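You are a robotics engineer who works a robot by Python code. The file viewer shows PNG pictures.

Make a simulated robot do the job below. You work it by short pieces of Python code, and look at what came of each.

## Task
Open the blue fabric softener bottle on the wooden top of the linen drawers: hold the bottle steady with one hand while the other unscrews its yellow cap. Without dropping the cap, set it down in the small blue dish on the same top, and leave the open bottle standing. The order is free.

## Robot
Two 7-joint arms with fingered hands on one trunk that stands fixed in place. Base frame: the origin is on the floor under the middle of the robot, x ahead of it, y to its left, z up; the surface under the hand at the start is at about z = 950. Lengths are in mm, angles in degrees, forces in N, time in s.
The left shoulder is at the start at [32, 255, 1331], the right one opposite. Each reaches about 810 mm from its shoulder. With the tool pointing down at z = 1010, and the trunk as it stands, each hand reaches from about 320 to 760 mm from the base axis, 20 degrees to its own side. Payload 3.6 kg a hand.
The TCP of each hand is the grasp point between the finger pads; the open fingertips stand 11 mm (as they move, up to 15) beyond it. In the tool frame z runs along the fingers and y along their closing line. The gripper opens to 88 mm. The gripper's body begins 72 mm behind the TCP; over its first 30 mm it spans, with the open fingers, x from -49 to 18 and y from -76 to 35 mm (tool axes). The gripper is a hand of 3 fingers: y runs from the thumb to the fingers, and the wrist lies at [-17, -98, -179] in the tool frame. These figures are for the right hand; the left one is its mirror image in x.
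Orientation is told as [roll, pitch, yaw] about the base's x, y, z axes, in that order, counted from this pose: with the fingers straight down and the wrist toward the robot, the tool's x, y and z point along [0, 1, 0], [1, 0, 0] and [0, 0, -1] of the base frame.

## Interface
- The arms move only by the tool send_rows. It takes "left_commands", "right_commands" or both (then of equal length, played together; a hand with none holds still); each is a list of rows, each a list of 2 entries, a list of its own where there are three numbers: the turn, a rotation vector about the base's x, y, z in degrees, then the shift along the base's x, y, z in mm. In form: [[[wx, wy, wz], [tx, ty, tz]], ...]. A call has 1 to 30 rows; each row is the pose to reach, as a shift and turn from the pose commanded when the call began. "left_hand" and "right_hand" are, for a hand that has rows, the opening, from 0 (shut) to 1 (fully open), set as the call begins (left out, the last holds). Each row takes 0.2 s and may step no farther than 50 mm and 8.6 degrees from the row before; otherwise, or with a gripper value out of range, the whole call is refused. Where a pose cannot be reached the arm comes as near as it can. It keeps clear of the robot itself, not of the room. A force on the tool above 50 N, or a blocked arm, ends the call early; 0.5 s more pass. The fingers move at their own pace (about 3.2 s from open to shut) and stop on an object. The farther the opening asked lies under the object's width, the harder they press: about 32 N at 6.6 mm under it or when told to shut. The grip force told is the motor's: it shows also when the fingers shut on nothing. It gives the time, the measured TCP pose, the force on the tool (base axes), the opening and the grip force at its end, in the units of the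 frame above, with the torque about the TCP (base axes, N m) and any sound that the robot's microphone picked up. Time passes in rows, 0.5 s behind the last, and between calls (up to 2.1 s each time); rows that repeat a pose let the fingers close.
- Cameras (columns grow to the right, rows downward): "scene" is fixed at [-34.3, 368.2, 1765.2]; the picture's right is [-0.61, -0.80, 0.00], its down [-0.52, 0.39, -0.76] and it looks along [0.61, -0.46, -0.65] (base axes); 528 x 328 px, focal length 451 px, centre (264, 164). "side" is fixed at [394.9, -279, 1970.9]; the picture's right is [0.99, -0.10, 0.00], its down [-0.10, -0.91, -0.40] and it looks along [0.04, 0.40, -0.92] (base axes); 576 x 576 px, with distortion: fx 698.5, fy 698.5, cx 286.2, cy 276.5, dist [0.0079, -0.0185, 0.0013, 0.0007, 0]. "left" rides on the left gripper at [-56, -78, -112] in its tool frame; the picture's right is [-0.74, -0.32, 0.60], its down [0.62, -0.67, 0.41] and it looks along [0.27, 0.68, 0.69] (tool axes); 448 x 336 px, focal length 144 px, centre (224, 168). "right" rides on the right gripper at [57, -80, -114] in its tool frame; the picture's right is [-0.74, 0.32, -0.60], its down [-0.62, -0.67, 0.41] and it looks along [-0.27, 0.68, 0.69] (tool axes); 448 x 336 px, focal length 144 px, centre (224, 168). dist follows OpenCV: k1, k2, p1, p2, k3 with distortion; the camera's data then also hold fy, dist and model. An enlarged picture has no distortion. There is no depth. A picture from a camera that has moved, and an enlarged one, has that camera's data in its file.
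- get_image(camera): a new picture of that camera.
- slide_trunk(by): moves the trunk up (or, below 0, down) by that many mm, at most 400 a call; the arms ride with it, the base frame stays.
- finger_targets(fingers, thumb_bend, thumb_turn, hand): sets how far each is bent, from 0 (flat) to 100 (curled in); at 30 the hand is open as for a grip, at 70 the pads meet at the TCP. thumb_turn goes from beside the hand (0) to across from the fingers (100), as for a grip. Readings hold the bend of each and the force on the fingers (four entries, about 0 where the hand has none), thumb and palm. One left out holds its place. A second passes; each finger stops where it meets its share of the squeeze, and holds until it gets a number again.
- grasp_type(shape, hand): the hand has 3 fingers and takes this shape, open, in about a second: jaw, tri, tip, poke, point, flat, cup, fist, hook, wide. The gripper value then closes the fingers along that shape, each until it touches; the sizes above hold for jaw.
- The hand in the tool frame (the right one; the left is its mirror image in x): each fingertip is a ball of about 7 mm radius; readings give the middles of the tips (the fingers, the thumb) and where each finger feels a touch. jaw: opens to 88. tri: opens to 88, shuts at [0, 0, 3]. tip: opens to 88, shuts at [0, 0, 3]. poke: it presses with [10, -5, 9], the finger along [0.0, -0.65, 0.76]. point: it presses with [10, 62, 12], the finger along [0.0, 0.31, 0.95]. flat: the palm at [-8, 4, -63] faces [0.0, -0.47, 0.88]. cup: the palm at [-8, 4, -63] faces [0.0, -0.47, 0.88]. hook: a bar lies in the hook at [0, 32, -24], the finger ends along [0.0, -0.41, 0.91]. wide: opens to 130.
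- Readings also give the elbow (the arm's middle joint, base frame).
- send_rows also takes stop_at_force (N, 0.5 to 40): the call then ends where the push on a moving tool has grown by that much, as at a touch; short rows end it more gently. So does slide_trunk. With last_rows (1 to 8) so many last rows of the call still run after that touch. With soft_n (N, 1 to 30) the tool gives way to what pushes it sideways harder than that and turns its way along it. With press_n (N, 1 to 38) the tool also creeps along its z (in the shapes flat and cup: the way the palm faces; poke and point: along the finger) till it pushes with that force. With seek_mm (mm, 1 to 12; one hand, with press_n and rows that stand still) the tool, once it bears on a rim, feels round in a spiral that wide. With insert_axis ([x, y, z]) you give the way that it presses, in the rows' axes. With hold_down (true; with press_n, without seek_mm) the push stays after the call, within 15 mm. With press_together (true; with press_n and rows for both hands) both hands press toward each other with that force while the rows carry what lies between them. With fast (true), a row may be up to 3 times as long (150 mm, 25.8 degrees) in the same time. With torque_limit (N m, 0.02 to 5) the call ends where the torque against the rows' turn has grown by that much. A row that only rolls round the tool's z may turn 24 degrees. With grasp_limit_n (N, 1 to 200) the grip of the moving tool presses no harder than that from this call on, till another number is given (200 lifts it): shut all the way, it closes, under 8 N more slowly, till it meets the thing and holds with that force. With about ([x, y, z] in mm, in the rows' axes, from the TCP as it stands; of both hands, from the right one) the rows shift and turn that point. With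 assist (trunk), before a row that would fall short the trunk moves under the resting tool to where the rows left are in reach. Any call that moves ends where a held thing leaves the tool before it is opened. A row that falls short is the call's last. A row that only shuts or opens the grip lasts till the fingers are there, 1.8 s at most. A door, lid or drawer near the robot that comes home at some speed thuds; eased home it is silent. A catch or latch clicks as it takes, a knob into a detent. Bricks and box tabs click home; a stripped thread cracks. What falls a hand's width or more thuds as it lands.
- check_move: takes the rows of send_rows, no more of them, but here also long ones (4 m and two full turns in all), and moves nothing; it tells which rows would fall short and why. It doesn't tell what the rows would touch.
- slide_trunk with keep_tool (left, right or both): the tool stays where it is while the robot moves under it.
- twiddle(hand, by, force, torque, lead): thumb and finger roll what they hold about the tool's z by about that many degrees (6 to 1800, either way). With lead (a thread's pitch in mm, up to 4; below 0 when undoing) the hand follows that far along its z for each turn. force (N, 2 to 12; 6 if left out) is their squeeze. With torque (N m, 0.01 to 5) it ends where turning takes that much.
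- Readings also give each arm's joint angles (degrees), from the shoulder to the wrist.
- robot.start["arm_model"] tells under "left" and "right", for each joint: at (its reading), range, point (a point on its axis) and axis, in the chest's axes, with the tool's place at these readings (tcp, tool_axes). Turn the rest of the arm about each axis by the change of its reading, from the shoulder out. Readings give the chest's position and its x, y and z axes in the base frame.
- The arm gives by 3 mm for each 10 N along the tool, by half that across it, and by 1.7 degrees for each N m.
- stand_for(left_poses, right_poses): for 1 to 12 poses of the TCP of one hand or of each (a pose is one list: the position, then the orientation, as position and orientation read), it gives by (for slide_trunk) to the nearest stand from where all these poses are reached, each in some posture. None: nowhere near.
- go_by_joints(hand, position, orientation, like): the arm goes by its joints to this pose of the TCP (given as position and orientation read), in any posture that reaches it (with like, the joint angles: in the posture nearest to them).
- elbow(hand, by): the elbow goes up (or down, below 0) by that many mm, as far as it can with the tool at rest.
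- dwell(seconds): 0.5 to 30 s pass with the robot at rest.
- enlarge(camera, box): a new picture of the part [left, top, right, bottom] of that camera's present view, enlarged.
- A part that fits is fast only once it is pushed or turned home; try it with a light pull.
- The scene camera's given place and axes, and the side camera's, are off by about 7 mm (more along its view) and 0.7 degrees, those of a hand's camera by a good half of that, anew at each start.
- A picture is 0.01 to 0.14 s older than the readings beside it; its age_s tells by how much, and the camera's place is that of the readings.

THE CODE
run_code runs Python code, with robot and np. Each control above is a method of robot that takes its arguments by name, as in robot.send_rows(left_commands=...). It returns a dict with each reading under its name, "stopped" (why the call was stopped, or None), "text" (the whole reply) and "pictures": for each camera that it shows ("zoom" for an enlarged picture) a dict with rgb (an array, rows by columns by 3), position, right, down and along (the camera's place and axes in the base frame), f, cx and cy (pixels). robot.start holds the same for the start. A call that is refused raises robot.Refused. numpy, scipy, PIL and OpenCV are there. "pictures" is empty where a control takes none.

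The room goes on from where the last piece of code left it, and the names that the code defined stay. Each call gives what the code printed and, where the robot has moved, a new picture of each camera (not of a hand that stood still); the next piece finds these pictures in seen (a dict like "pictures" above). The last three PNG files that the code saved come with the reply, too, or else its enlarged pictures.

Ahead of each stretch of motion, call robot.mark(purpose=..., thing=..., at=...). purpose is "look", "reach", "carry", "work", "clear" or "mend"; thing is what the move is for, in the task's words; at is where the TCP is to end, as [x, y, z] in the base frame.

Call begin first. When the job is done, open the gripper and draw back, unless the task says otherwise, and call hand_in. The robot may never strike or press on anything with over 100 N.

Request:
begin()

```text
The code runs in /workdir/runs/start0.
time_s: 0.0
left_position: [472.3, 245.9, 1306.8]
left_orientation: [0.1, 0.1, 0.1]
left_wrist_force: [-0.6, -0.3, -0.1]
left_moment: [0.0, -0.02, -0.02]
left_width: 87.7
left_grip_force: 0.0
left_shape: jaw
left_bend: [30.0, 30.0, 97.0]
left_finger forces: [0.0, 0.0, 0.1, 0.0, 0.0, 0.1]
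left_fingertips: [[-9.6, 50.4, 2.8], [9.9, 51.0, 2.2], [0.4, -51.3, 1.2]]
left_joint angles: [74.8, 40.0, -34.6, 114.7, 57.5, -115.5, 47.4]
left_elbow: [277.6, 444.0, 1281.6]
right_position: [474.4, -127.0, 1346.8]
right_orientation: [0.0, 0.2, -0.1]
right_wrist_force: [-0.1, 0.5, -0.1]
right_moment: [-0.01, 0.0, 0.02]
right_width: 87.7
right_grip_force: 0.0
right_shape: jaw
right_bend: [30.0, 30.0, 97.0]
right_finger forces: [0.0, 0.0, 0.0, 0.0, 0.0, 0.1]
right_fingertips: [[9.6, 51.1, 2.7], [-9.8, 50.6, 2.8], [-0.5, -50.9, 0.6]]
right_joint angles: [105.9, 32.4, -70.2, 106.3, -106.8, 101.8, -111.2]
right_elbow: [302.5, -400.7, 1408.9]
trunk travel left (down, up): [-473.0, 284.0]
chest position: [15.7, 0.5, 1331.2]
chest axes: [[0.9994, -0.0002, -0.0347], [0.0002, 1.0, -0.0003], [0.0347, 0.0003, 0.9994]]
at 0 s; pictures: scene, right, left, side
```

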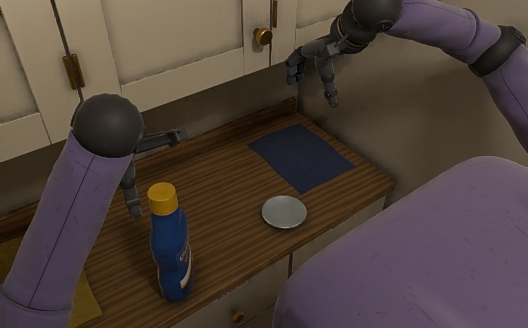

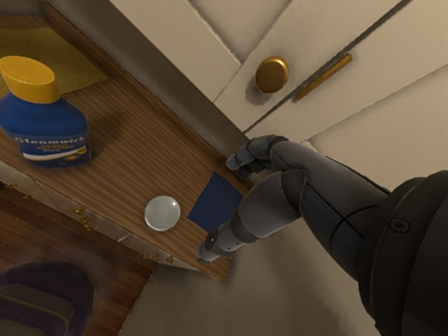

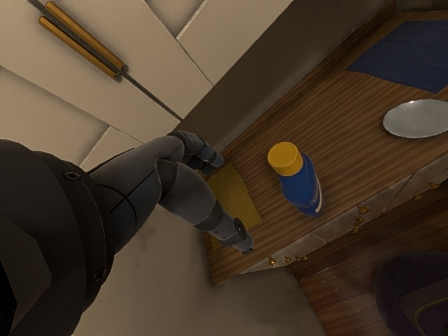

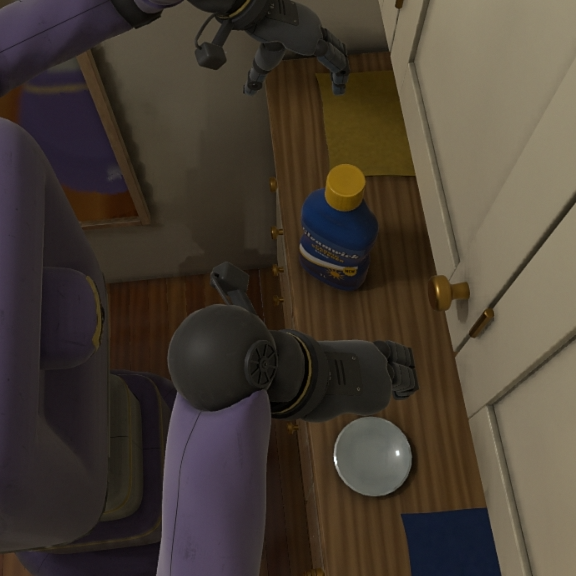

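```python
import json
from PIL import Image
S=robot.start
print(S.keys())
for k,p in S['pictures'].items():
    print(k,{a:(b if a!='rgb' else b.shape) for a,b in p.items()})
print(json.dumps(S['arm_model'],default=lambda o:o.tolist()))
z1=robot.enlarge(camera='scene',box=[110,170,240,310])
z2=robot.enlarge(camera='side',box=[270,150,410,300])
z3=robot.enlarge(camera='side',box=[320,400,430,510])
for z in (z1,z2,z3):
    print(z['text']); print({a:(b if a!='rgb' else b.shape) for a,b in z['pictures']['zoom'].items()})
```

```text
dict_keys(['stopped', 'text', 'time_s', 'left_position', 'left_orientation', 'left_wrist_force', 'left_moment', 'left_width', 'left_grip_force', 'left_shape', 'left_bend', 'left_finger forces', 'left_fingertips', 'left_joint angles', 'left_elbow', 'right_position', 'right_orientation', 'right_wrist_force', 'right_moment', 'right_width', 'right_grip_force', 'right_shape', 'right_bend', 'right_finger forces', 'right_fingertips', 'right_joint angles', 'right_elbow', 'trunk travel left (down, up)', 'chest position', 'chest axes', 'pictures', 'arm_model'])
scene {'position': array([ -34.3,  368.2, 1765.2]), 'right': array([-0.6054, -0.7959,  0.    ]), 'down': array([-0.515 ,  0.3918, -0.7624]), 'along': array([ 0.6068, -0.4616, -0.6471]), 'f': 450.6, 'cx': 264.0, 'cy': 164.0, 'age_s': 0.015, 'rgb': (328, 528, 3)}
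right {'position': array([ 393.1,  -70.5, 1460.1]), 'right': array([ 0.319 , -0.7353,  0.5979]), 'down': array([-0.6663, -0.6226, -0.4102]), 'along': array([ 0.674 , -0.2676, -0.6886]), 'f': 144.3, 'cx': 224.0, 'cy': 168.0, 'age_s': 0.021, 'rgb': (336, 448, 3)}
left {'position': array([ 395.3,  190.1, 1419.2]), 'right': array([-0.3185, -0.7358, -0.5977]), 'down': array([-0.6665,  0.6221, -0.4108]), 'along': array([ 0.6741,  0.2675, -0.6886]), 'f': 144.3, 'cx': 224.0, 'cy': 168.0, 'age_s': 0.044, 'rgb': (336, 448, 3)}
side {'position': array([ 394.9, -279. , 1970.9]), 'right': array([ 0.9945, -0.1044,  0.    ]), 'down': array([-0.0957, -0.9119, -0.399 ]), 'along': array([ 0.0416,  0.3968, -0.917 ]), 'f': 698.5, 'cx': 286.2, 'cy': 276.5, 'fy': 698.5, 'dist': array([ 0.0079, -0.0185,  0.0013,  0.0007,  0.    ]), 'model': 'radial', 'age_s': 0.019, 'rgb': (576, 576, 3)}
{"left": {"at": [74.78, 39.96, -34.6, 114.74, 57.46, -115.46, 47.4], "range": [[-66.0, 170.0], [-23.0, 147.0], [-147.0, 147.0], [2.0, 144.0], [-164.0, 164.0], [-115.0, 115.0], [-172.0, 172.0]], "point": [[16.0, 186.2, 0.8], [16.0, 254.2, 0.8], [85.3, 314.4, -17.8], [263.5, 442.0, -40.8], [308.8, 392.4, 28.7], [348.8, 262.4, 169.6], [383.5, 262.4, 126.8]], "axis": [[0.0, -1.0, -0.0003], [0.2597, -0.0003, 0.9657], [-0.7401, -0.6424, 0.1989], [0.3631, -0.6307, -0.6858], [-0.2043, 0.6643, -0.719], [-0.5711, -0.6775, -0.4636], [-0.63, -0.0004, 0.7766]], "slides": [false, false, false, false, false, false, false], "tcp": [453.0, 245.6, -5.8], "tool_axes": [[-0.0009, 1.0, -0.0003], [0.9994, 0.0009, 0.0358], [0.0358, -0.0003, -0.9994]]}, "right": {"at": [105.94, 32.37, -70.16, 106.25, -106.82, 101.76, -111.19], "range": [[-66.0, 170.0], [-23.0, 147.0], [-147.0, 147.0], [2.0, 144.0], [-164.0, 164.0], [-115.0, 115.0], [-172.0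, 172.0]], "point": [[16.0, -187.0, 0.7], [16.0, -255.0, 0.7], [92.0, -305.1, 22.6], [280.6, -398.9, 87.3], [320.0, -323.3, 132.9], [348.8, -144.6, 207.7], [383.4, -144.6, 165.0]], "axis": [[0.0, -1.0, -0.0003], [0.2775, 0.0003, -0.9607], [0.8114, -0.5355, 0.2342], [-0.4356, -0.2869, 0.8532], [0.147, 0.9125, 0.3819], [-0.7241, 0.3623, -0.5869], [0.6298, 0.0003, -0.7768]], "slides": [false, false, false, false, false, false, false], "tcp": [452.9, -127.8, 32.3], "tool_axes": [[0.0005, 1.0, 0.0008], [0.9994, -0.0005, 0.0355], [0.0355, 0.0008, -0.9994]]}}
2.34 times; it has an f, cx and cy of its own
{'position': array([ -34.3,  368.2, 1765.2]), 'right': array([-0.6054, -0.7959,  0.    ]), 'down': array([-0.515 ,  0.3918, -0.7624]), 'along': array([ 0.6068, -0.4616, -0.6471]), 'f': 1055.7, 'cx': 472.5, 'cy': -14.1, 'age_s': 0.015, 'rgb': (328, 528, 3)}
3.84 times; it has an f, cx and cy of its own
{'position': array([ 394.9, -279. , 1970.9]), 'right': array([ 0.9945, -0.1044,  0.    ]), 'down': array([-0.0957, -0.9119, -0.399 ]), 'along': array([ 0.0416,  0.3968, -0.917 ]), 'f': 2680.8, 'cx': 81.7, 'cy': 485.7, 'age_s': 0.019, 'rgb': (576, 576, 3)}
5.24 times; it has an f, cx and cy of its own
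{'position': array([ 394.9, -279. , 1970.9]), 'right': array([ 0.9945, -0.1044,  0.    ]), 'down': array([-0.0957, -0.9119, -0.399 ]), 'along': array([ 0.0416,  0.3968, -0.917 ]), 'f': 3661.2, 'cx': -176.7, 'cy': -646.0, 'age_s': 0.019, 'rgb': (576, 576, 3)}
at 0 s; pictures: 002_zoom.png, 003_zoom.png, 004_zoom.png
```

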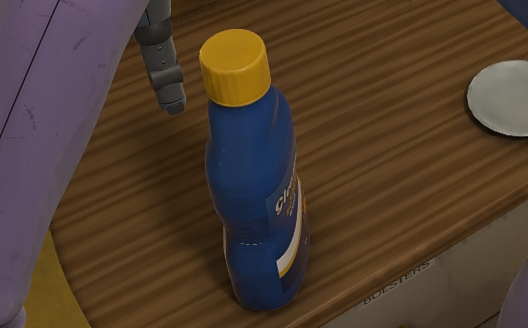

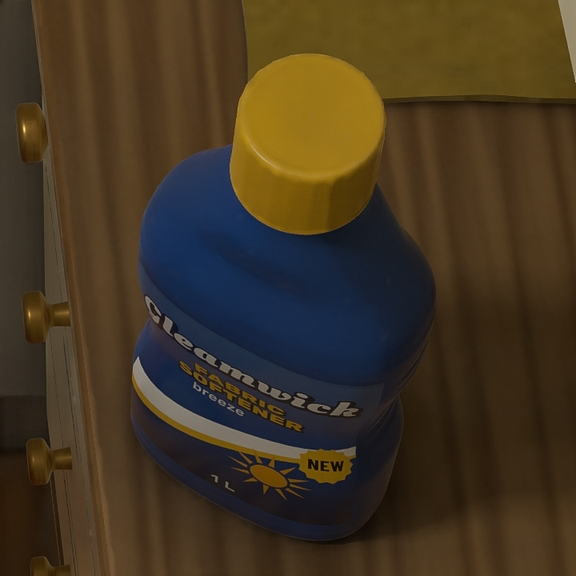

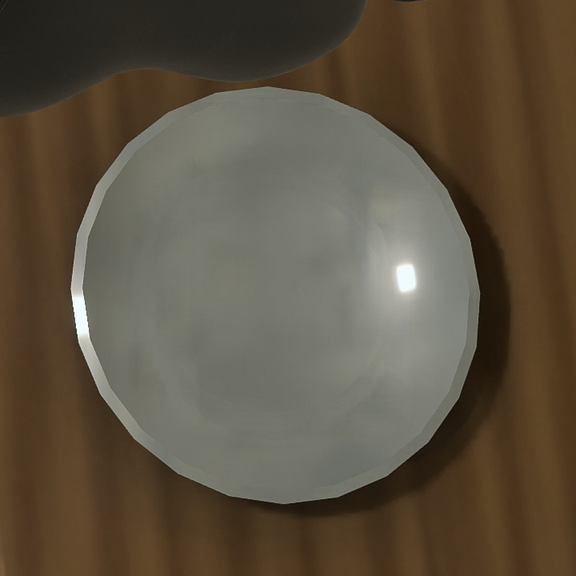

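```python
z4=robot.enlarge(camera='left',box=[250,130,340,220])
z5=robot.enlarge(camera='right',box=[0,45,130,175])
z6=robot.enlarge(camera='scene',box=[135,172,205,222])
for z in (z4,z5,z6):
    print(z['text']); print({a:(b if a!='rgb' else b.shape) for a,b in z['pictures']['zoom'].items()})
```

```text
3.73 times; it has an f, cx and cy of its own
{'position': array([ 395.3,  190.1, 1419.2]), 'right': array([-0.3185, -0.7358, -0.5977]), 'down': array([-0.6665,  0.6221, -0.4108]), 'along': array([ 0.6741,  0.2675, -0.6886]), 'f': 538.6, 'cx': -41.1, 'cy': 141.9, 'age_s': 0.044, 'rgb': (336, 448, 3)}
2.58 times; it has an f, cx and cy of its own
{'position': array([ 393.1,  -70.5, 1460.1]), 'right': array([ 0.319 , -0.7353,  0.5979]), 'down': array([-0.6663, -0.6226, -0.4102]), 'along': array([ 0.674 , -0.2676, -0.6886]), 'f': 372.9, 'cx': 579.0, 'cy': 317.9, 'age_s': 0.021, 'rgb': (336, 448, 3)}
6.56 times; it has an f, cx and cy of its own
{'position': array([ -34.3,  368.2, 1765.2]), 'right': array([-0.6054, -0.7959,  0.    ]), 'down': array([-0.515 ,  0.3918, -0.7624]), 'along': array([ 0.6068, -0.4616, -0.6471]), 'f': 2955.8, 'cx': 880.6, 'cy': -52.5, 'age_s': 0.015, 'rgb': (328, 528, 3)}
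at 0 s; pictures: 005_zoom.png, 006_zoom.png, 007_zoom.png
```

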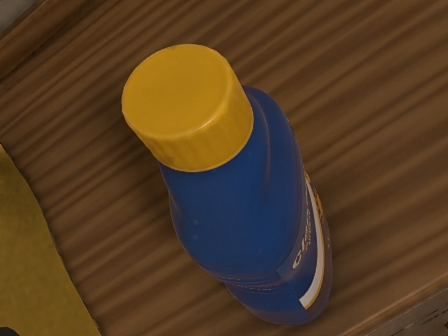

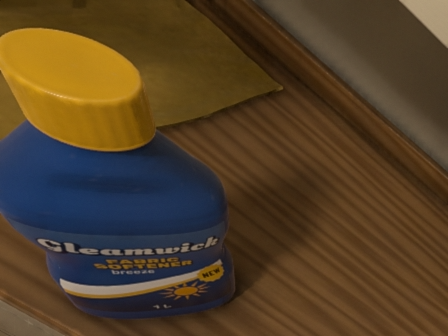

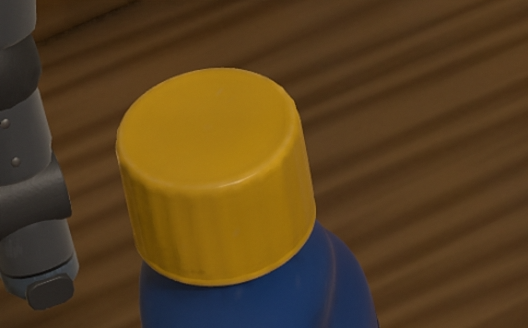

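```python
import cv2
from scipy.optimize import least_squares
from scipy.spatial.transform import Rotation as Rot
def Z(z): return z['pictures']['zoom']
def ray(p,u,v):
    d=p['right']*(u-p['cx'])/p['f']+p['down']*(v-p['cy'])/p['f']+p['along']
    return np.array(p['position'],float),d/np.linalg.norm(d)
def proj(p,X):
    X=np.atleast_2d(X)-p['position']
    z=X@p['along']
    return np.c_[p['cx']+p['f']*(X@p['right'])/z,p['cy']+p['f']*(X@p['down'])/z]
def tri(obs):
    A=np.zeros((3,3));b=np.zeros(3);R=[]
    for p,u,v in obs:
        o,d=ray(p,u,v);M=np.eye(3)-np.outer(d,d);A+=M;b+=M@o;R.append((o,M))
    X=np.linalg.solve(A,b)
    return X.round(1),[round(float(np.linalg.norm(M@(X-o))),1) for o,M in R]
def onz(p,u,v,z):
    o,d=ray(p,u,v);return (o+d*(z-o[2])/d[2]).round(1)
print('cap top',tri([(Z(z6),205,127),(Z(z2),311,114),(Z(z4),175,90),(Z(z5),70,64)]))
def capmask(p,seed):
    hsv=cv2.cvtColor(np.ascontiguousarray(p['rgb']).astype(np.uint8),cv2.COLOR_RGB2HSV)
    m=((hsv[...,0]>=17)&(hsv[...,0]<=27)&(hsv[...,1]>150)&(hsv[...,2]>70)).astype(np.uint8)
    return hsv,m
for z,pts in ((z6,[(205,127),(230,240),(300,200),(350,100)]),(z2,[(311,114),(300,200),(370,170),(400,50),(450,170)]),(z4,[(175,90),(200,150),(100,60)]),(z5,[(70,64),(100,120),(170,70)])):
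    hsv,m=capmask(Z(z),None)
    print([(hsv[v,u].tolist(),Z(z)['rgb'][v,u].tolist()) for u,v in pts])
P=S['pictures']
print('dish',tri([(P['scene'],284,211.5),(Z(z3),275,295),(P['right'],162.5,213)]))
print('knob',tri([(P['scene'],264,37),(P['side'],440,293),(P['right'],272,74)]))
print('blue cloth corner',tri([(P['scene'],249,146),(P['right'],214,171),(P['left'],346,69)]))
print('blue cloth corner2',tri([(P['scene'],302,193),(P['right'],188,217),(P['side'],402,513)]))
print('cupboard bottom at gap',tri([(P['scene'],271,66),(P['right'],245,133),(P['side'],455,355)]))
```

```text
cap top (array([ 526.5,  167. , 1219.2]), [0.9, 9.9, 6.3, 8.4])
[([20, 214, 163], [163, 119, 26]), ([21, 238, 149], [149, 106, 10]), ([20, 225, 145], [145, 103, 17]), ([15, 157, 83], [83, 57, 32])]
[([21, 207, 153], [153, 116, 29]), ([21, 239, 115], [115, 83, 7]), ([19, 221, 74], [74, 51, 10]), ([22, 189, 97], [97, 77, 25]), ([16, 156, 72], [72, 51, 28])]
[([20, 217, 168], [168, 120, 25]), ([20, 232, 157], [157, 109, 14]), ([14, 178, 79], [79, 50, 24])]
[([20, 216, 184], [184, 133, 28]), ([20, 234, 155], [155, 108, 13]), ([19, 184, 94], [94, 70, 26])]
dish (array([ 538.1, -133.1,  972.3]), [4.4, 6.3, 6.9])
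knob (array([ 546.1,  -77.6, 1431.9]), [3.7, 3.5, 6.3])
blue cloth corner (array([ 860.2, -241.8,  919.8]), [10.4, 3.3, 8.0])
blue cloth corner2 (array([ 567.6, -213. ,  969.4]), [5.1, 10.8, 7.1])
cupboard bottom at gap (array([ 567.9, -109.9, 1358.6]), [3.8, 5.3, 2.1])
at 0 s; pictures: none, as the robot has not moved
```

```python
z7=robot.enlarge(camera='scene',box=[230,0,410,120])
z8=robot.enlarge(camera='scene',box=[230,110,410,240])
z9=robot.enlarge(camera='side',box=[220,0,440,220])
for z in (z7,z8,z9): print(z['text'])
```

```text
2.73 times; it has an f, cx and cy of its own
2.52 times; it has an f, cx and cy of its own
2.62 times; it has an f, cx and cy of its own
at 0 s; pictures: 008_zoom.png, 009_zoom.png, 010_zoom.png
```

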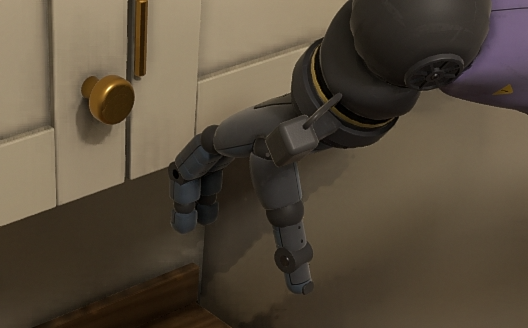

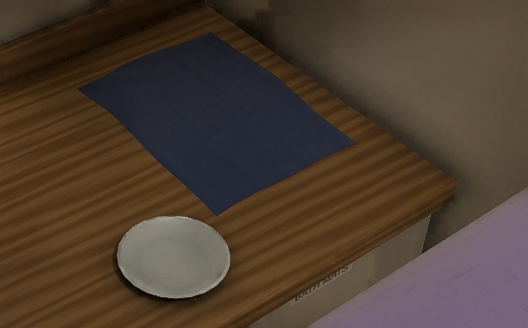

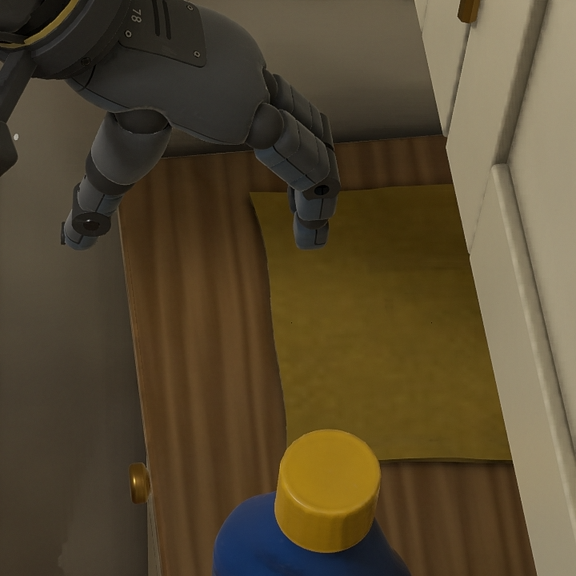

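```python
z10=robot.enlarge(camera='side',box=[360,240,540,420])
z11=robot.enlarge(camera='right',box=[130,130,290,280])
z12=robot.enlarge(camera='left',box=[320,0,448,150])
for z in (z10,z11,z12): print(z['text'])
```

```text
3.20 times; it has an f, cx and cy of its own
2.24 times; it has an f, cx and cy of its own
2.24 times; it has an f, cx and cy of its own
at 0 s; pictures: 011_zoom.png, 012_zoom.png, 013_zoom.png
```

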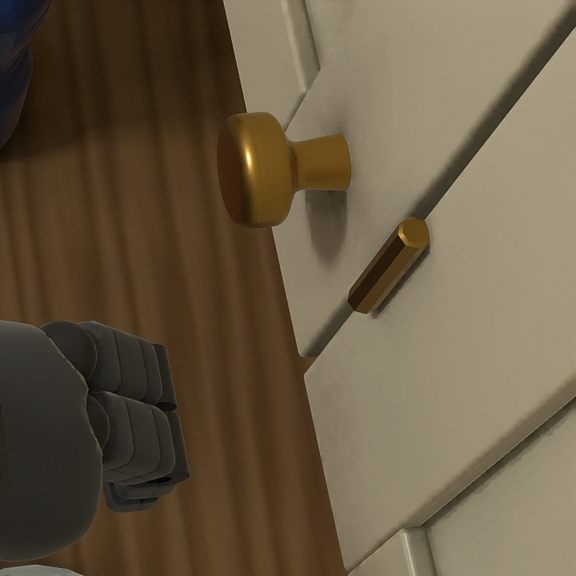

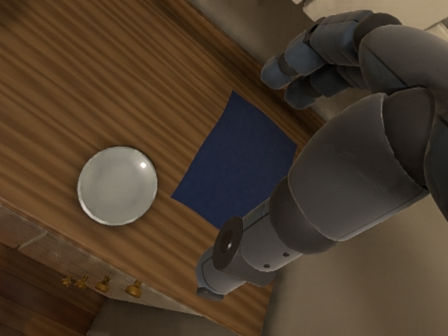

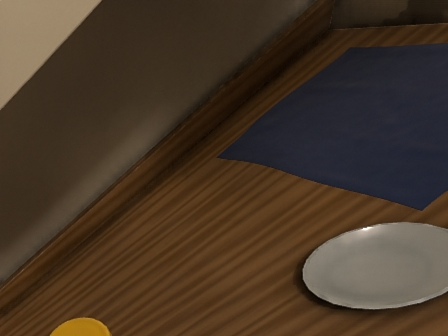

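```python
z13=robot.enlarge(camera='left',box=[160,130,320,290])
z14=robot.enlarge(camera='right',box=[190,30,370,160])
z15=robot.enlarge(camera='scene',box=[40,40,240,230])
for z in (z13,z14,z15): print(z['text'])
```

```text
2.10 times; it has an f, cx and cy of its own
2.49 times; it has an f, cx and cy of its own
1.73 times; it has an f, cx and cy of its own
at 0 s; pictures: 014_zoom.png, 015_zoom.png, 016_zoom.png
```

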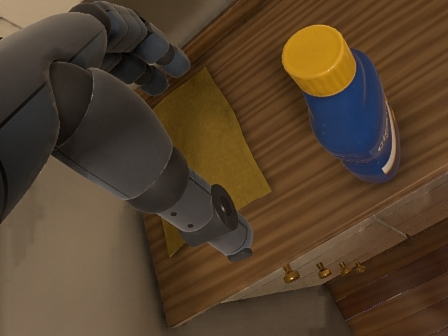

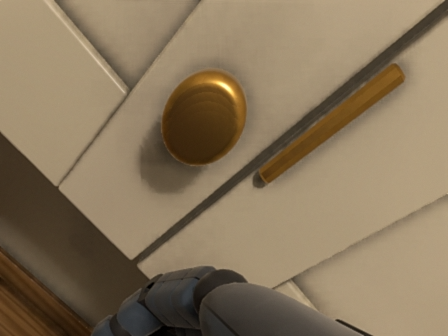

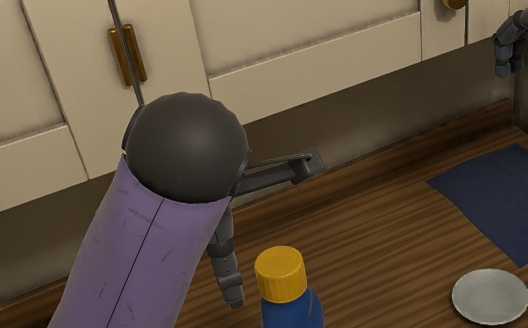

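```python
R0=np.array([[0,1,0],[1,0,0],[0,0,-1]],float).T
def Rtool(o): return Rot.from_euler('xyz',o,degrees=True).as_matrix()@R0
def ori(R): return Rot.from_matrix(R@R0.T).as_euler('xyz',degrees=True)
def tips(r,h): return np.array(r[h+'_position'])+np.array(r[h+'_fingertips'])@Rtool(r[h+'_orientation']).T
tl,tr=tips(S,'left'),tips(S,'right')
print(tl,tr)
print('pred',proj(Z(z7),tr),proj(Z(z1),tl),proj(Z(z9),tl),proj(Z(z11),tr),proj(Z(z13),tl),sep='\n')
feat={
'cap':[('scene',z6,205,127),('side',z2,311,114),('left',z4,175.5,90),('right',z5,72,65)],
'dish':[('scene',z8,173.5,256),('side',z3,275,295),('right',z11,118,185)],
'A':[('scene',z8,78,88),('right',z11,233,91),('left',z12,217,157)],
'B':[('scene',z8,217,215),('right',z11,171,197),('left',z12,422,210),('side',None,402,513)],
'C':[('scene',z8,211,32),('left',z12,349,48)],
'Y1':[('side',z9,249,192),('left',z13,169,258)],
'Y2':[('left',z13,205,67),('right',z5,283,88)],
'D1':[('scene',z7,124,181),('side',z10,301,356),('right',z14,132,260)],
'D2':[('scene',z7,130,179),('side',z10,304,375),('right',z14,136,265)],
'D3':[('scene',z7,57,205),('right',z14,58,186)],
'D4':[('scene',z7,53,127),('right',z14,129,93),('side',z10,305,94)],
'NEW':[('side',z2,325,466),('right',z5,211,273)],
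'sun':[('side',z2,268,476),('right',z5,185,291)],
}
known=[('scene',z7,299,283,tr[2]),('scene',z7,184,222,tr[0]),('scene',z7,207,214,tr[1]),('scene',z1,172,101,tl[2]),('side',z9,78,236,tl[2]),('side',z9,311,235,tl[0])]
cams=['scene','side','left','right']
def adj(p,x):
    q=dict(p);R=Rot.from_rotvec(np.radians(x[3:])).as_matrix()
    q['position']=p['position']+x[:3]
    for k in('right','down','along'):q[k]=R@p[k]
    return q
def pic(c,z): return P[c] if z is None else Z(z)
names=list(feat)
X0=np.array([tri([(pic(c,z),u,v) for c,z,u,v in feat[n]])[0] for n in names])
def res(x):
    C=dict(zip(cams,x[:24].reshape(4,6)));X=x[24:].reshape(-1,3);r=[]
    for c in cams:
        s=1 if c in('scene','side') else .55
        r+=list(C[c][:3]/(5*s))+list(C[c][3:]/(.45*s))
    for n,Xi in zip(names,X):
        for c,z,u,v in feat[n]:
            p=pic(c,z);sg=max(1,.4*p['f']/P[c]['f'])
            r+=list((proj(adj(p,C[c]),Xi)[0]-[u,v])/sg)
    for c,z,u,v,Xi in known:
        p=pic(c,z);r+=list((proj(adj(p,C[c]),Xi)[0]-[u,v])/3)
    return np.array(r)
sol=least_squares(res,np.r_[np.zeros(24),X0.ravel()])
CAL=dict(zip(cams,sol.x[:24].reshape(4,6)));XF=dict(zip(names,sol.x[24:].reshape(-1,3)))
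cov=np.linalg.inv(sol.jac.T@sol.jac);sd=np.sqrt(np.diag(cov))[24:].reshape(-1,3)
np.set_printoptions(precision=2,suppress=True,linewidth=160)
print(CAL)
for n,s in zip(names,sd):print(n,XF[n],s)
print(sol.fun)
```

```text
[[ 522.71167692  236.39287199 1303.89528885]
 [ 523.27874967  255.89281452 1304.52827368]
 [ 420.99736131  246.21255431 1305.69023713]] [[ 525.50694126 -117.48918391 1343.92164416]
 [ 524.97273663 -136.88828109 1343.8233901 ]
 [ 423.49742057 -127.41115891 1346.37767781]]
pred
[[181.06104889 216.53824915]
 [203.30924112 208.35685323]
 [296.69887959 273.06617997]]
[[120.81113903   5.87665622]
 [ 91.84686142  16.67018473]
 [173.2738749   99.95699271]]
[[336.53678464 243.08967767]
 [331.87869517 207.37012466]
 [109.11381909 242.06911275]]
[[268.42264402  64.99358235]
 [292.37517614  87.11347598]
 [208.77073406 260.34705023]]
[[180.6360629   64.87103293]
 [156.20713047  84.33923837]
 [240.78109264 256.42500536]]
{'scene': array([-2.98, -6.1 ,  4.43,  0.03,  0.12,  0.72]), 'side': array([ 5.46, -3.87, -0.9 , -0.09, -0.6 , -0.07]), 'left': array([-5.56, -2.2 ,  4.61, -0.16, -0.02, -0.37]), 'right': array([ 0.74,  6.62,  1.27, -0.21,  0.05,  0.1 ])}
cap [ 531.53  165.86 1216.63] [1.14 0.99 1.67]
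dish [ 549.85 -136.08  960.49] [2.01 1.78 3.55]
A [ 843.36 -225.49  942.73] [6.62 4.59 7.09]
B [ 581.17 -216.75  945.28] [2.28 2.3  3.94]
C [ 841.1  -428.06  940.37] [7.71 8.38 7.89]
Y1 [551.22 543.73 961.54] [ 3.91 12.8  15.98]
Y2 [851.25 321.44 956.5 ] [7.07 4.74 7.59]
D1 [ 580.87 -107.68 1353.93] [1.64 1.29 1.49]
D2 [ 580.99 -112.77 1353.19] [1.65 1.31 1.5 ]
D3 [ 579.85  -50.12 1354.52] [2.03 1.14 1.57]
D4 [ 580.59  -49.94 1410.68] [1.55 1.09 1.21]
NEW [ 547.59  122.09 1028.05] [2.24 3.13 7.41]
sun [ 527.78  128.53 1008.49] [2.29 3.75 8.92]
[-0.6  -1.22  0.89  0.07  0.27  1.61  1.09 -0.77 -0.18 -0.2  -1.34 -0.15 -2.02 -0.8   1.67 -0.64 -0.08 -1.5   0.27  2.41  0.46 -0.85  0.21  0.39  0.54  0.37
  0.36  0.06  0.29  0.41  0.15 -0.65  0.48  0.59  0.1  -0.51  1.21  0.17 -0.1   0.28  0.    0.11 -0.1  -0.37 -1.22  0.18 -0.79  0.1   0.42 -0.38  0.15  0.8
 -0.04 -0.25  0.15  0.25 -0.05  0.39 -0.96  0.08 -0.5  -0.47 -0.27  0.39 -0.05 -0.51 -0.2   0.62 -0.62 -0.76 -0.33  0.23  0.08 -0.44  0.53  0.79 -0.07 -0.32
 -0.18  0.15  0.6   0.11 -0.33 -0.37  0.22  0.17 -0.02 -0.2   0.14  0.24 -0.02 -0.23  0.16  0.28 -0.11 -1.32  0.11 -0.26 -0.09 -0.29  0.14  0.19  0.32 -0.85
 -1.59  0.27]
at 0 s; pictures: none, as the robot has not moved
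```

```python
def A(c,z=None): return adj(pic(c,z),CAL[c])
def ring(c,r,z,n=90):
    t=np.linspace(0,2*np.pi,n);return np.c_[c[0]+r*np.cos(t),c[1]+r*np.sin(t),np.full(n,z)]
def sup(c,a,b,yaw,z,e=2.6,n=120):
    t=np.linspace(0,2*np.pi,n);x=a*np.sign(np.cos(t))*abs(np.cos(t))**(2/e);y=b*np.sign(np.sin(t))*abs(np.sin(t))**(2/e)
    w=np.radians(yaw);return np.c_[c[0]+x*np.cos(w)-y*np.sin(w),c[1]+x*np.sin(w)+y*np.cos(w),np.full(n,z)]
def draw(p,curves,scale=1):
    im=cv2.resize(np.ascontiguousarray(p['rgb']).astype(np.uint8),None,fx=scale,fy=scale,interpolation=cv2.INTER_CUBIC)
    im=(255*(im/255.)**.7).astype(np.uint8)
    cols=[(255,0,0),(0,255,0),(0,255,255),(255,0,255),(255,255,255)]
    for i,c in enumerate(curves):
        uv=proj(p,c)*scale
        cv2.polylines(im,[(uv*16).astype(np.int32)],False,cols[i%5],1,cv2.LINE_AA,4)
    return im
def mosaic(ims,name,cols=2):
    h=max(i.shape[0] for i in ims);w=max(i.shape[1] for i in ims);rows=(len(ims)+cols-1)//cols
    M=np.zeros((h*rows,w*cols,3),np.uint8)
    for k,i in enumerate(ims):M[(k//cols)*h:(k//cols)*h+i.shape[0],(k%cols)*w:(k%cols)*w+i.shape[1]]=i
    Image.fromarray(M).save(name)
c=XF['cap']
cur=[ring(c,24,c[2]),ring(c,24.5,c[2]-37),sup(c,54,32,-27,1130),sup(c,46,29,-27,1060),sup(c,54,32,-27,955)]
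mosaic([draw(A('scene',z1),cur,1.5),draw(A('side',z2),cur),draw(A('left',z4),cur,1.6),draw(A('right',z5),cur,1.6)],'ov.png')
print(onz(A('side',z3),72,295,960),onz(A('side',z3),480,295,960))
print('front edge',onz(A('side'),268,80,948),onz(A('side'),325,570,948),onz(A('scene'),180,320,948),onz(A('scene'),394,180,948))
```

```text
[ 495.  -130.6  960. ] [ 605.1 -142.1  960. ]
front edge [466.2 548.1 948. ] [ 464.5 -277.2  948. ] [450.5 208.7 948. ] [ 474.8 -455.   948. ]
at 0 s; pictures: ov.png
```

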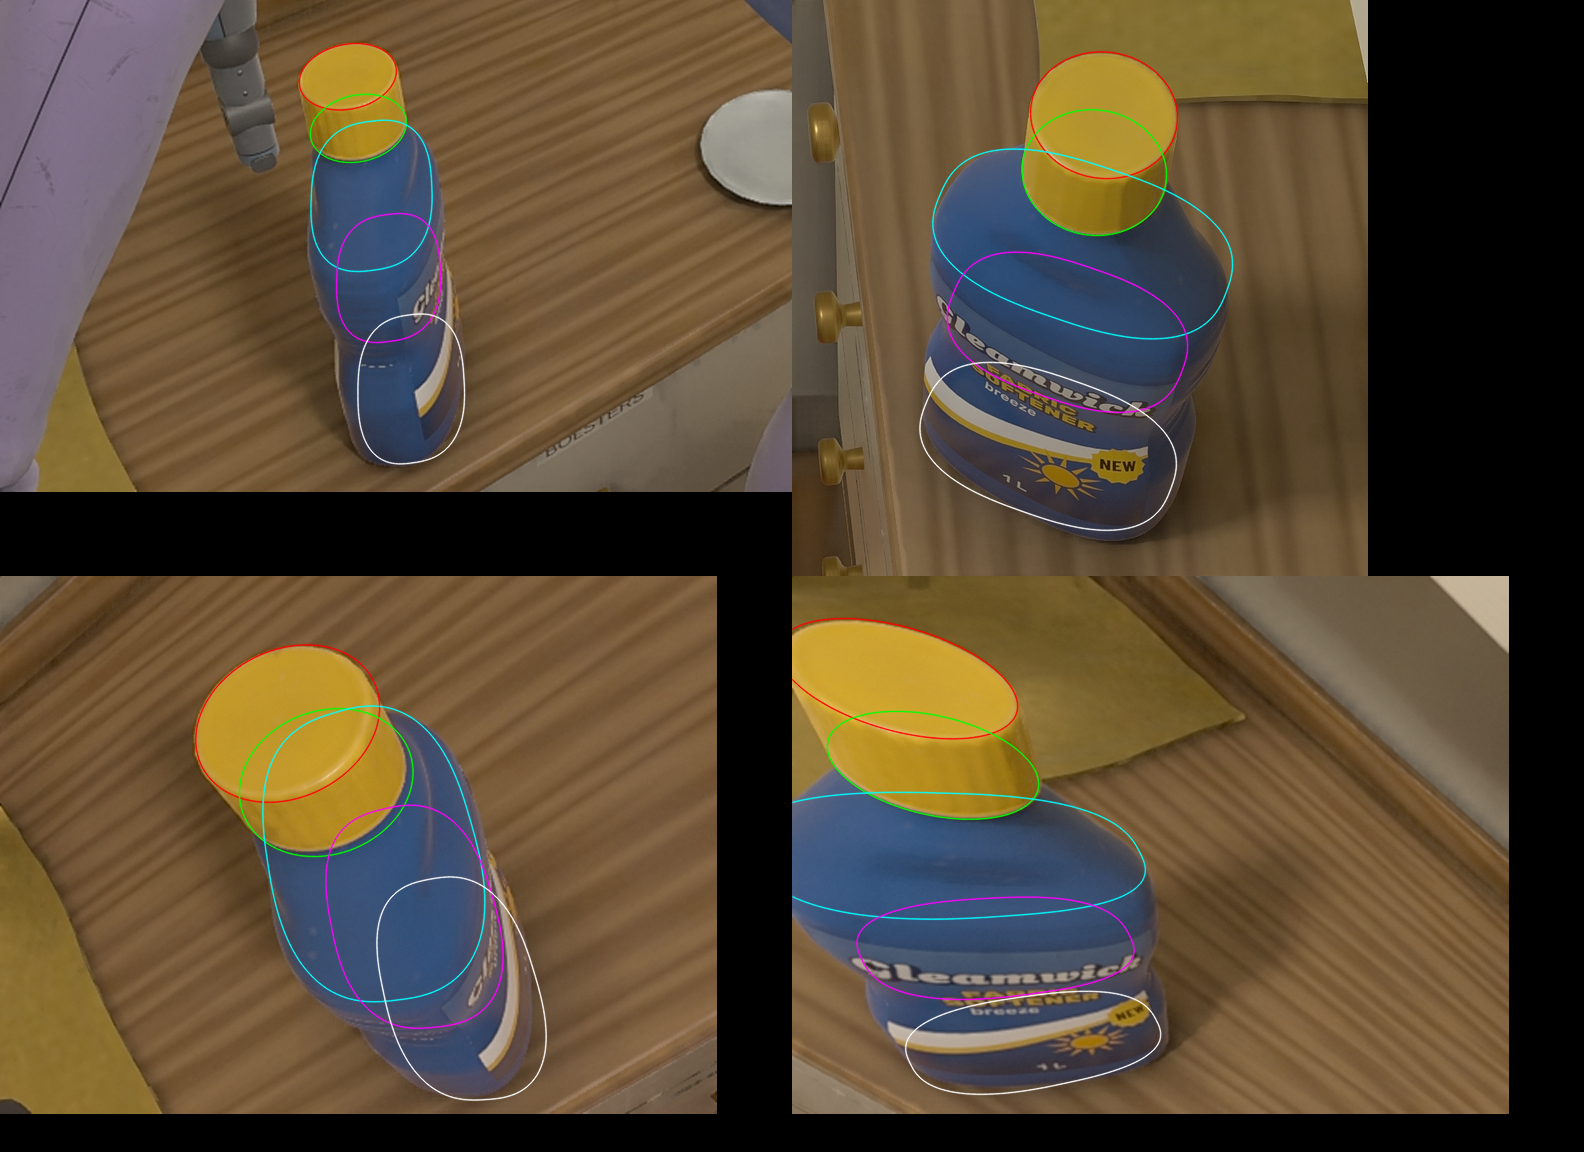

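```python
from scipy.optimize import minimize
from scipy.interpolate import PchipInterpolator
views=[('scene',z1),('side',z2),('left',z4),('right',z5)]
def bmask(p):
    a=cv2.GaussianBlur(p['rgb'].astype(np.float32),(0,0),1)
    m=((a[...,2]>0.72*a[...,0])).astype(np.uint8)
    return m
ims=[]
for c_,z in views:
    m=bmask(Z(z));ims.append(np.dstack([m*255]*3))
mosaic(ims,'m.png')
print('label pts')
print('G',tri([(A('side',z2),147,297),(A('right',z5),38,242),(A('scene',z1),277,207),(A('left',z4),293,265)]))
print('k',tri([(A('side',z2),358,414),(A('right',z5),218,243)]))
print('white L top',tri([(A('side',z2),134,358),(A('right',z5),60,280),(A('scene',z1),276,261),(A('left',z4),299,301)]))
print('white L bot',tri([(A('side',z2),133,386),(A('right',z5),66,293),(A('scene',z1),281,280),(A('left',z4),306,311)]))
print('white R top',tri([(A('side',z2),356,447),(A('right',z5),222,261)]))
print('band top R',tri([(A('side',z2),384,386),(A('right',z5),222,224)]))
print('1L',tri([(A('side',z2),222,484),(A('right',z5),163,307)]))
```

```text
label pts
G (array([ 483.1,  172.3, 1083.8]), [0.6, 1.3, 0.7, 2.3])
k (array([ 555.1,  120.2, 1076.2]), [0.5, 0.5])
white L top (array([ 482.6,  181. , 1017.1]), [2.1, 0.8, 0.7, 1.9])
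white L bot (array([481.5, 181.5, 992.1]), [1.3, 1.0, 0.6, 1.6])
white R top (array([ 558.6,  122.7, 1039.3]), [1.0, 1.0])
band top R (array([ 563. ,  122.8, 1094. ]), [0.0, 0.0])
1L (array([511.5, 134.9, 989.3]), [0.0, 0.0])
at 0 s; pictures: m.png
```

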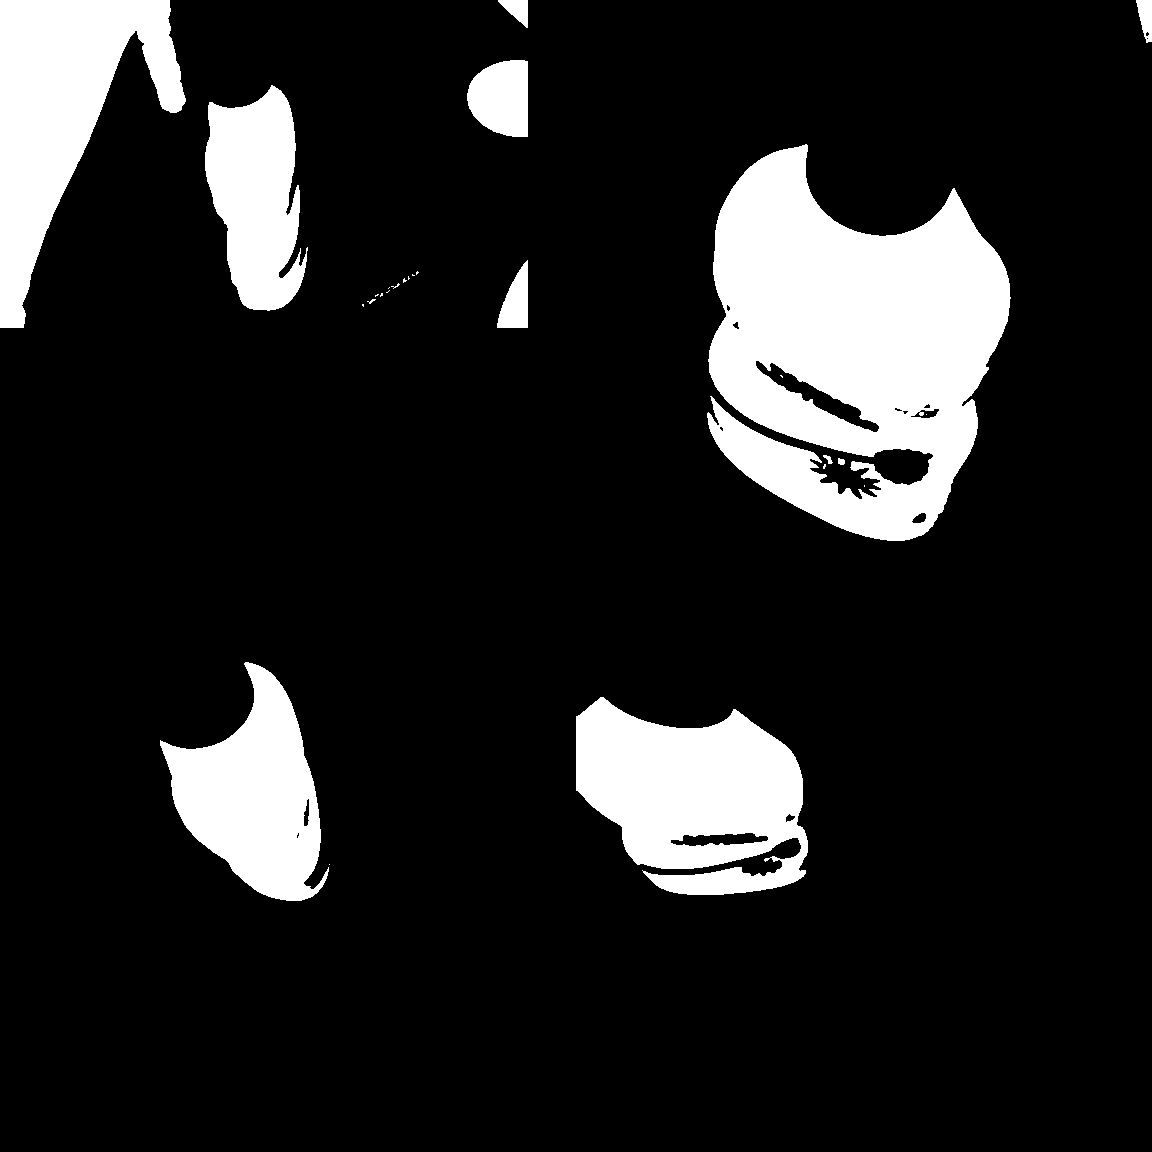

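```python
seeds={'scene':(245,150),'side':(300,290),'left':(230,220),'right':(120,190)}
rays=[]
for ci,(c_,z) in enumerate(views):
    p=A(c_,z);m=cv2.morphologyEx(bmask(Z(z)),cv2.MORPH_CLOSE,np.ones((7,7),np.uint8))
    n,lab=cv2.connectedComponents(m);m=(lab==lab[seeds[c_][1],seeds[c_][0]]).astype(np.uint8)
    ct=max(cv2.findContours(m,cv2.RETR_EXTERNAL,cv2.CHAIN_APPROX_NONE)[0],key=len)[:,0,:]
    hull=cv2.convexHull(proj(p,np.r_[ring(c,27,c[2]),ring(c,27,c[2]-38)]).astype(np.float32))
    for u,v in ct[::6]:
        if u<2 or cv2.pointPolygonTest(hull,(float(u),float(v)),False)>=0: continue
        o,d=ray(p,u+.5,v+.5);rays.append(np.r_[o,d,ci])
rays=np.array(rays)
zk=np.array([950,960,990,1020,1040,1055,1070,1085,1100,1120,1140,1160,1180.]);zs=np.arange(950,1181,2.)
nk=len(zk)
def rs(x):
    cx,cy,yaw,e=x[:4];a=PchipInterpolator(zk,x[4:4+nk])(zs);b=PchipInterpolator(zk,x[4+nk:4+2*nk])(zs);off=x[4+2*nk:].reshape(4,2)
    t=(zs[None]-rays[:,2:3])/rays[:,5:6];k=rays[:,6].astype(int)
    X=rays[:,0:1]+t*rays[:,3:4]-cx+off[k,0:1];Y=rays[:,1:2]+t*rays[:,4:5]-cy+off[k,1:2]
    w=np.radians(yaw);U=X*np.cos(w)+Y*np.sin(w);V=-X*np.sin(w)+Y*np.cos(w)
    ee=2+(e-2)*np.clip((1175-zs)/50,0,1)
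    s=(abs(U/a)**ee+abs(V/b)**ee)**(1/ee);d=np.hypot(U,V)*(1-1/s)
    aa=x[4:4+nk];bb=x[4+nk:4+2*nk]
    return np.r_[d.min(1),.25*np.diff(aa,2),.5*np.diff(bb,2),2*off.ravel()]
x0=np.r_[531.5,166,-35,2.6,[52,56,56,56,53,48,48,53,56,56,50,36,22],[30,34,34,34,33,30,30,33,34,34,31,26,22],np.zeros(8)]
s2=least_squares(rs,x0,loss='soft_l1')
print(s2.x[:4],np.std(s2.fun));print(np.c_[zk,s2.x[4:4+nk],s2.x[4+nk:4+2*nk]]);print(s2.x[-8:])
BX=s2.x
cur=[sup(BX[:2],BX[4+i],BX[4+nk+i],BX[2],zk[i],BX[3]) for i in (1,3,6,8,10)]
mosaic([draw(A('scene',z1),cur,1.5),draw(A('side',z2),cur),draw(A('left',z4),cur,1.6),draw(A('right',z5),cur,1.6)],'ov.png')
```

```text
[532.25 166.21 -36.48   2.78] 1.8721164940048873
[[ 950.     52.57   28.41]
 [ 960.     51.51   26.85]
 [ 990.     55.02   27.96]
 [1020.     53.7    28.52]
 [1040.     48.29   27.18]
 [1055.     48.7    28.46]
 [1070.     51.88   30.71]
 [1085.     54.25   32.7 ]
 [1100.     54.87   33.14]
 [1120.     54.42   30.25]
 [1140.     42.6    25.68]
 [1160.     29.74   24.13]
 [1180.     17.15   22.63]]
[-0.17 -0.58  0.72  1.29 -2.32 -0.78  0.27  0.45]
at 0 s; pictures: ov.png
```

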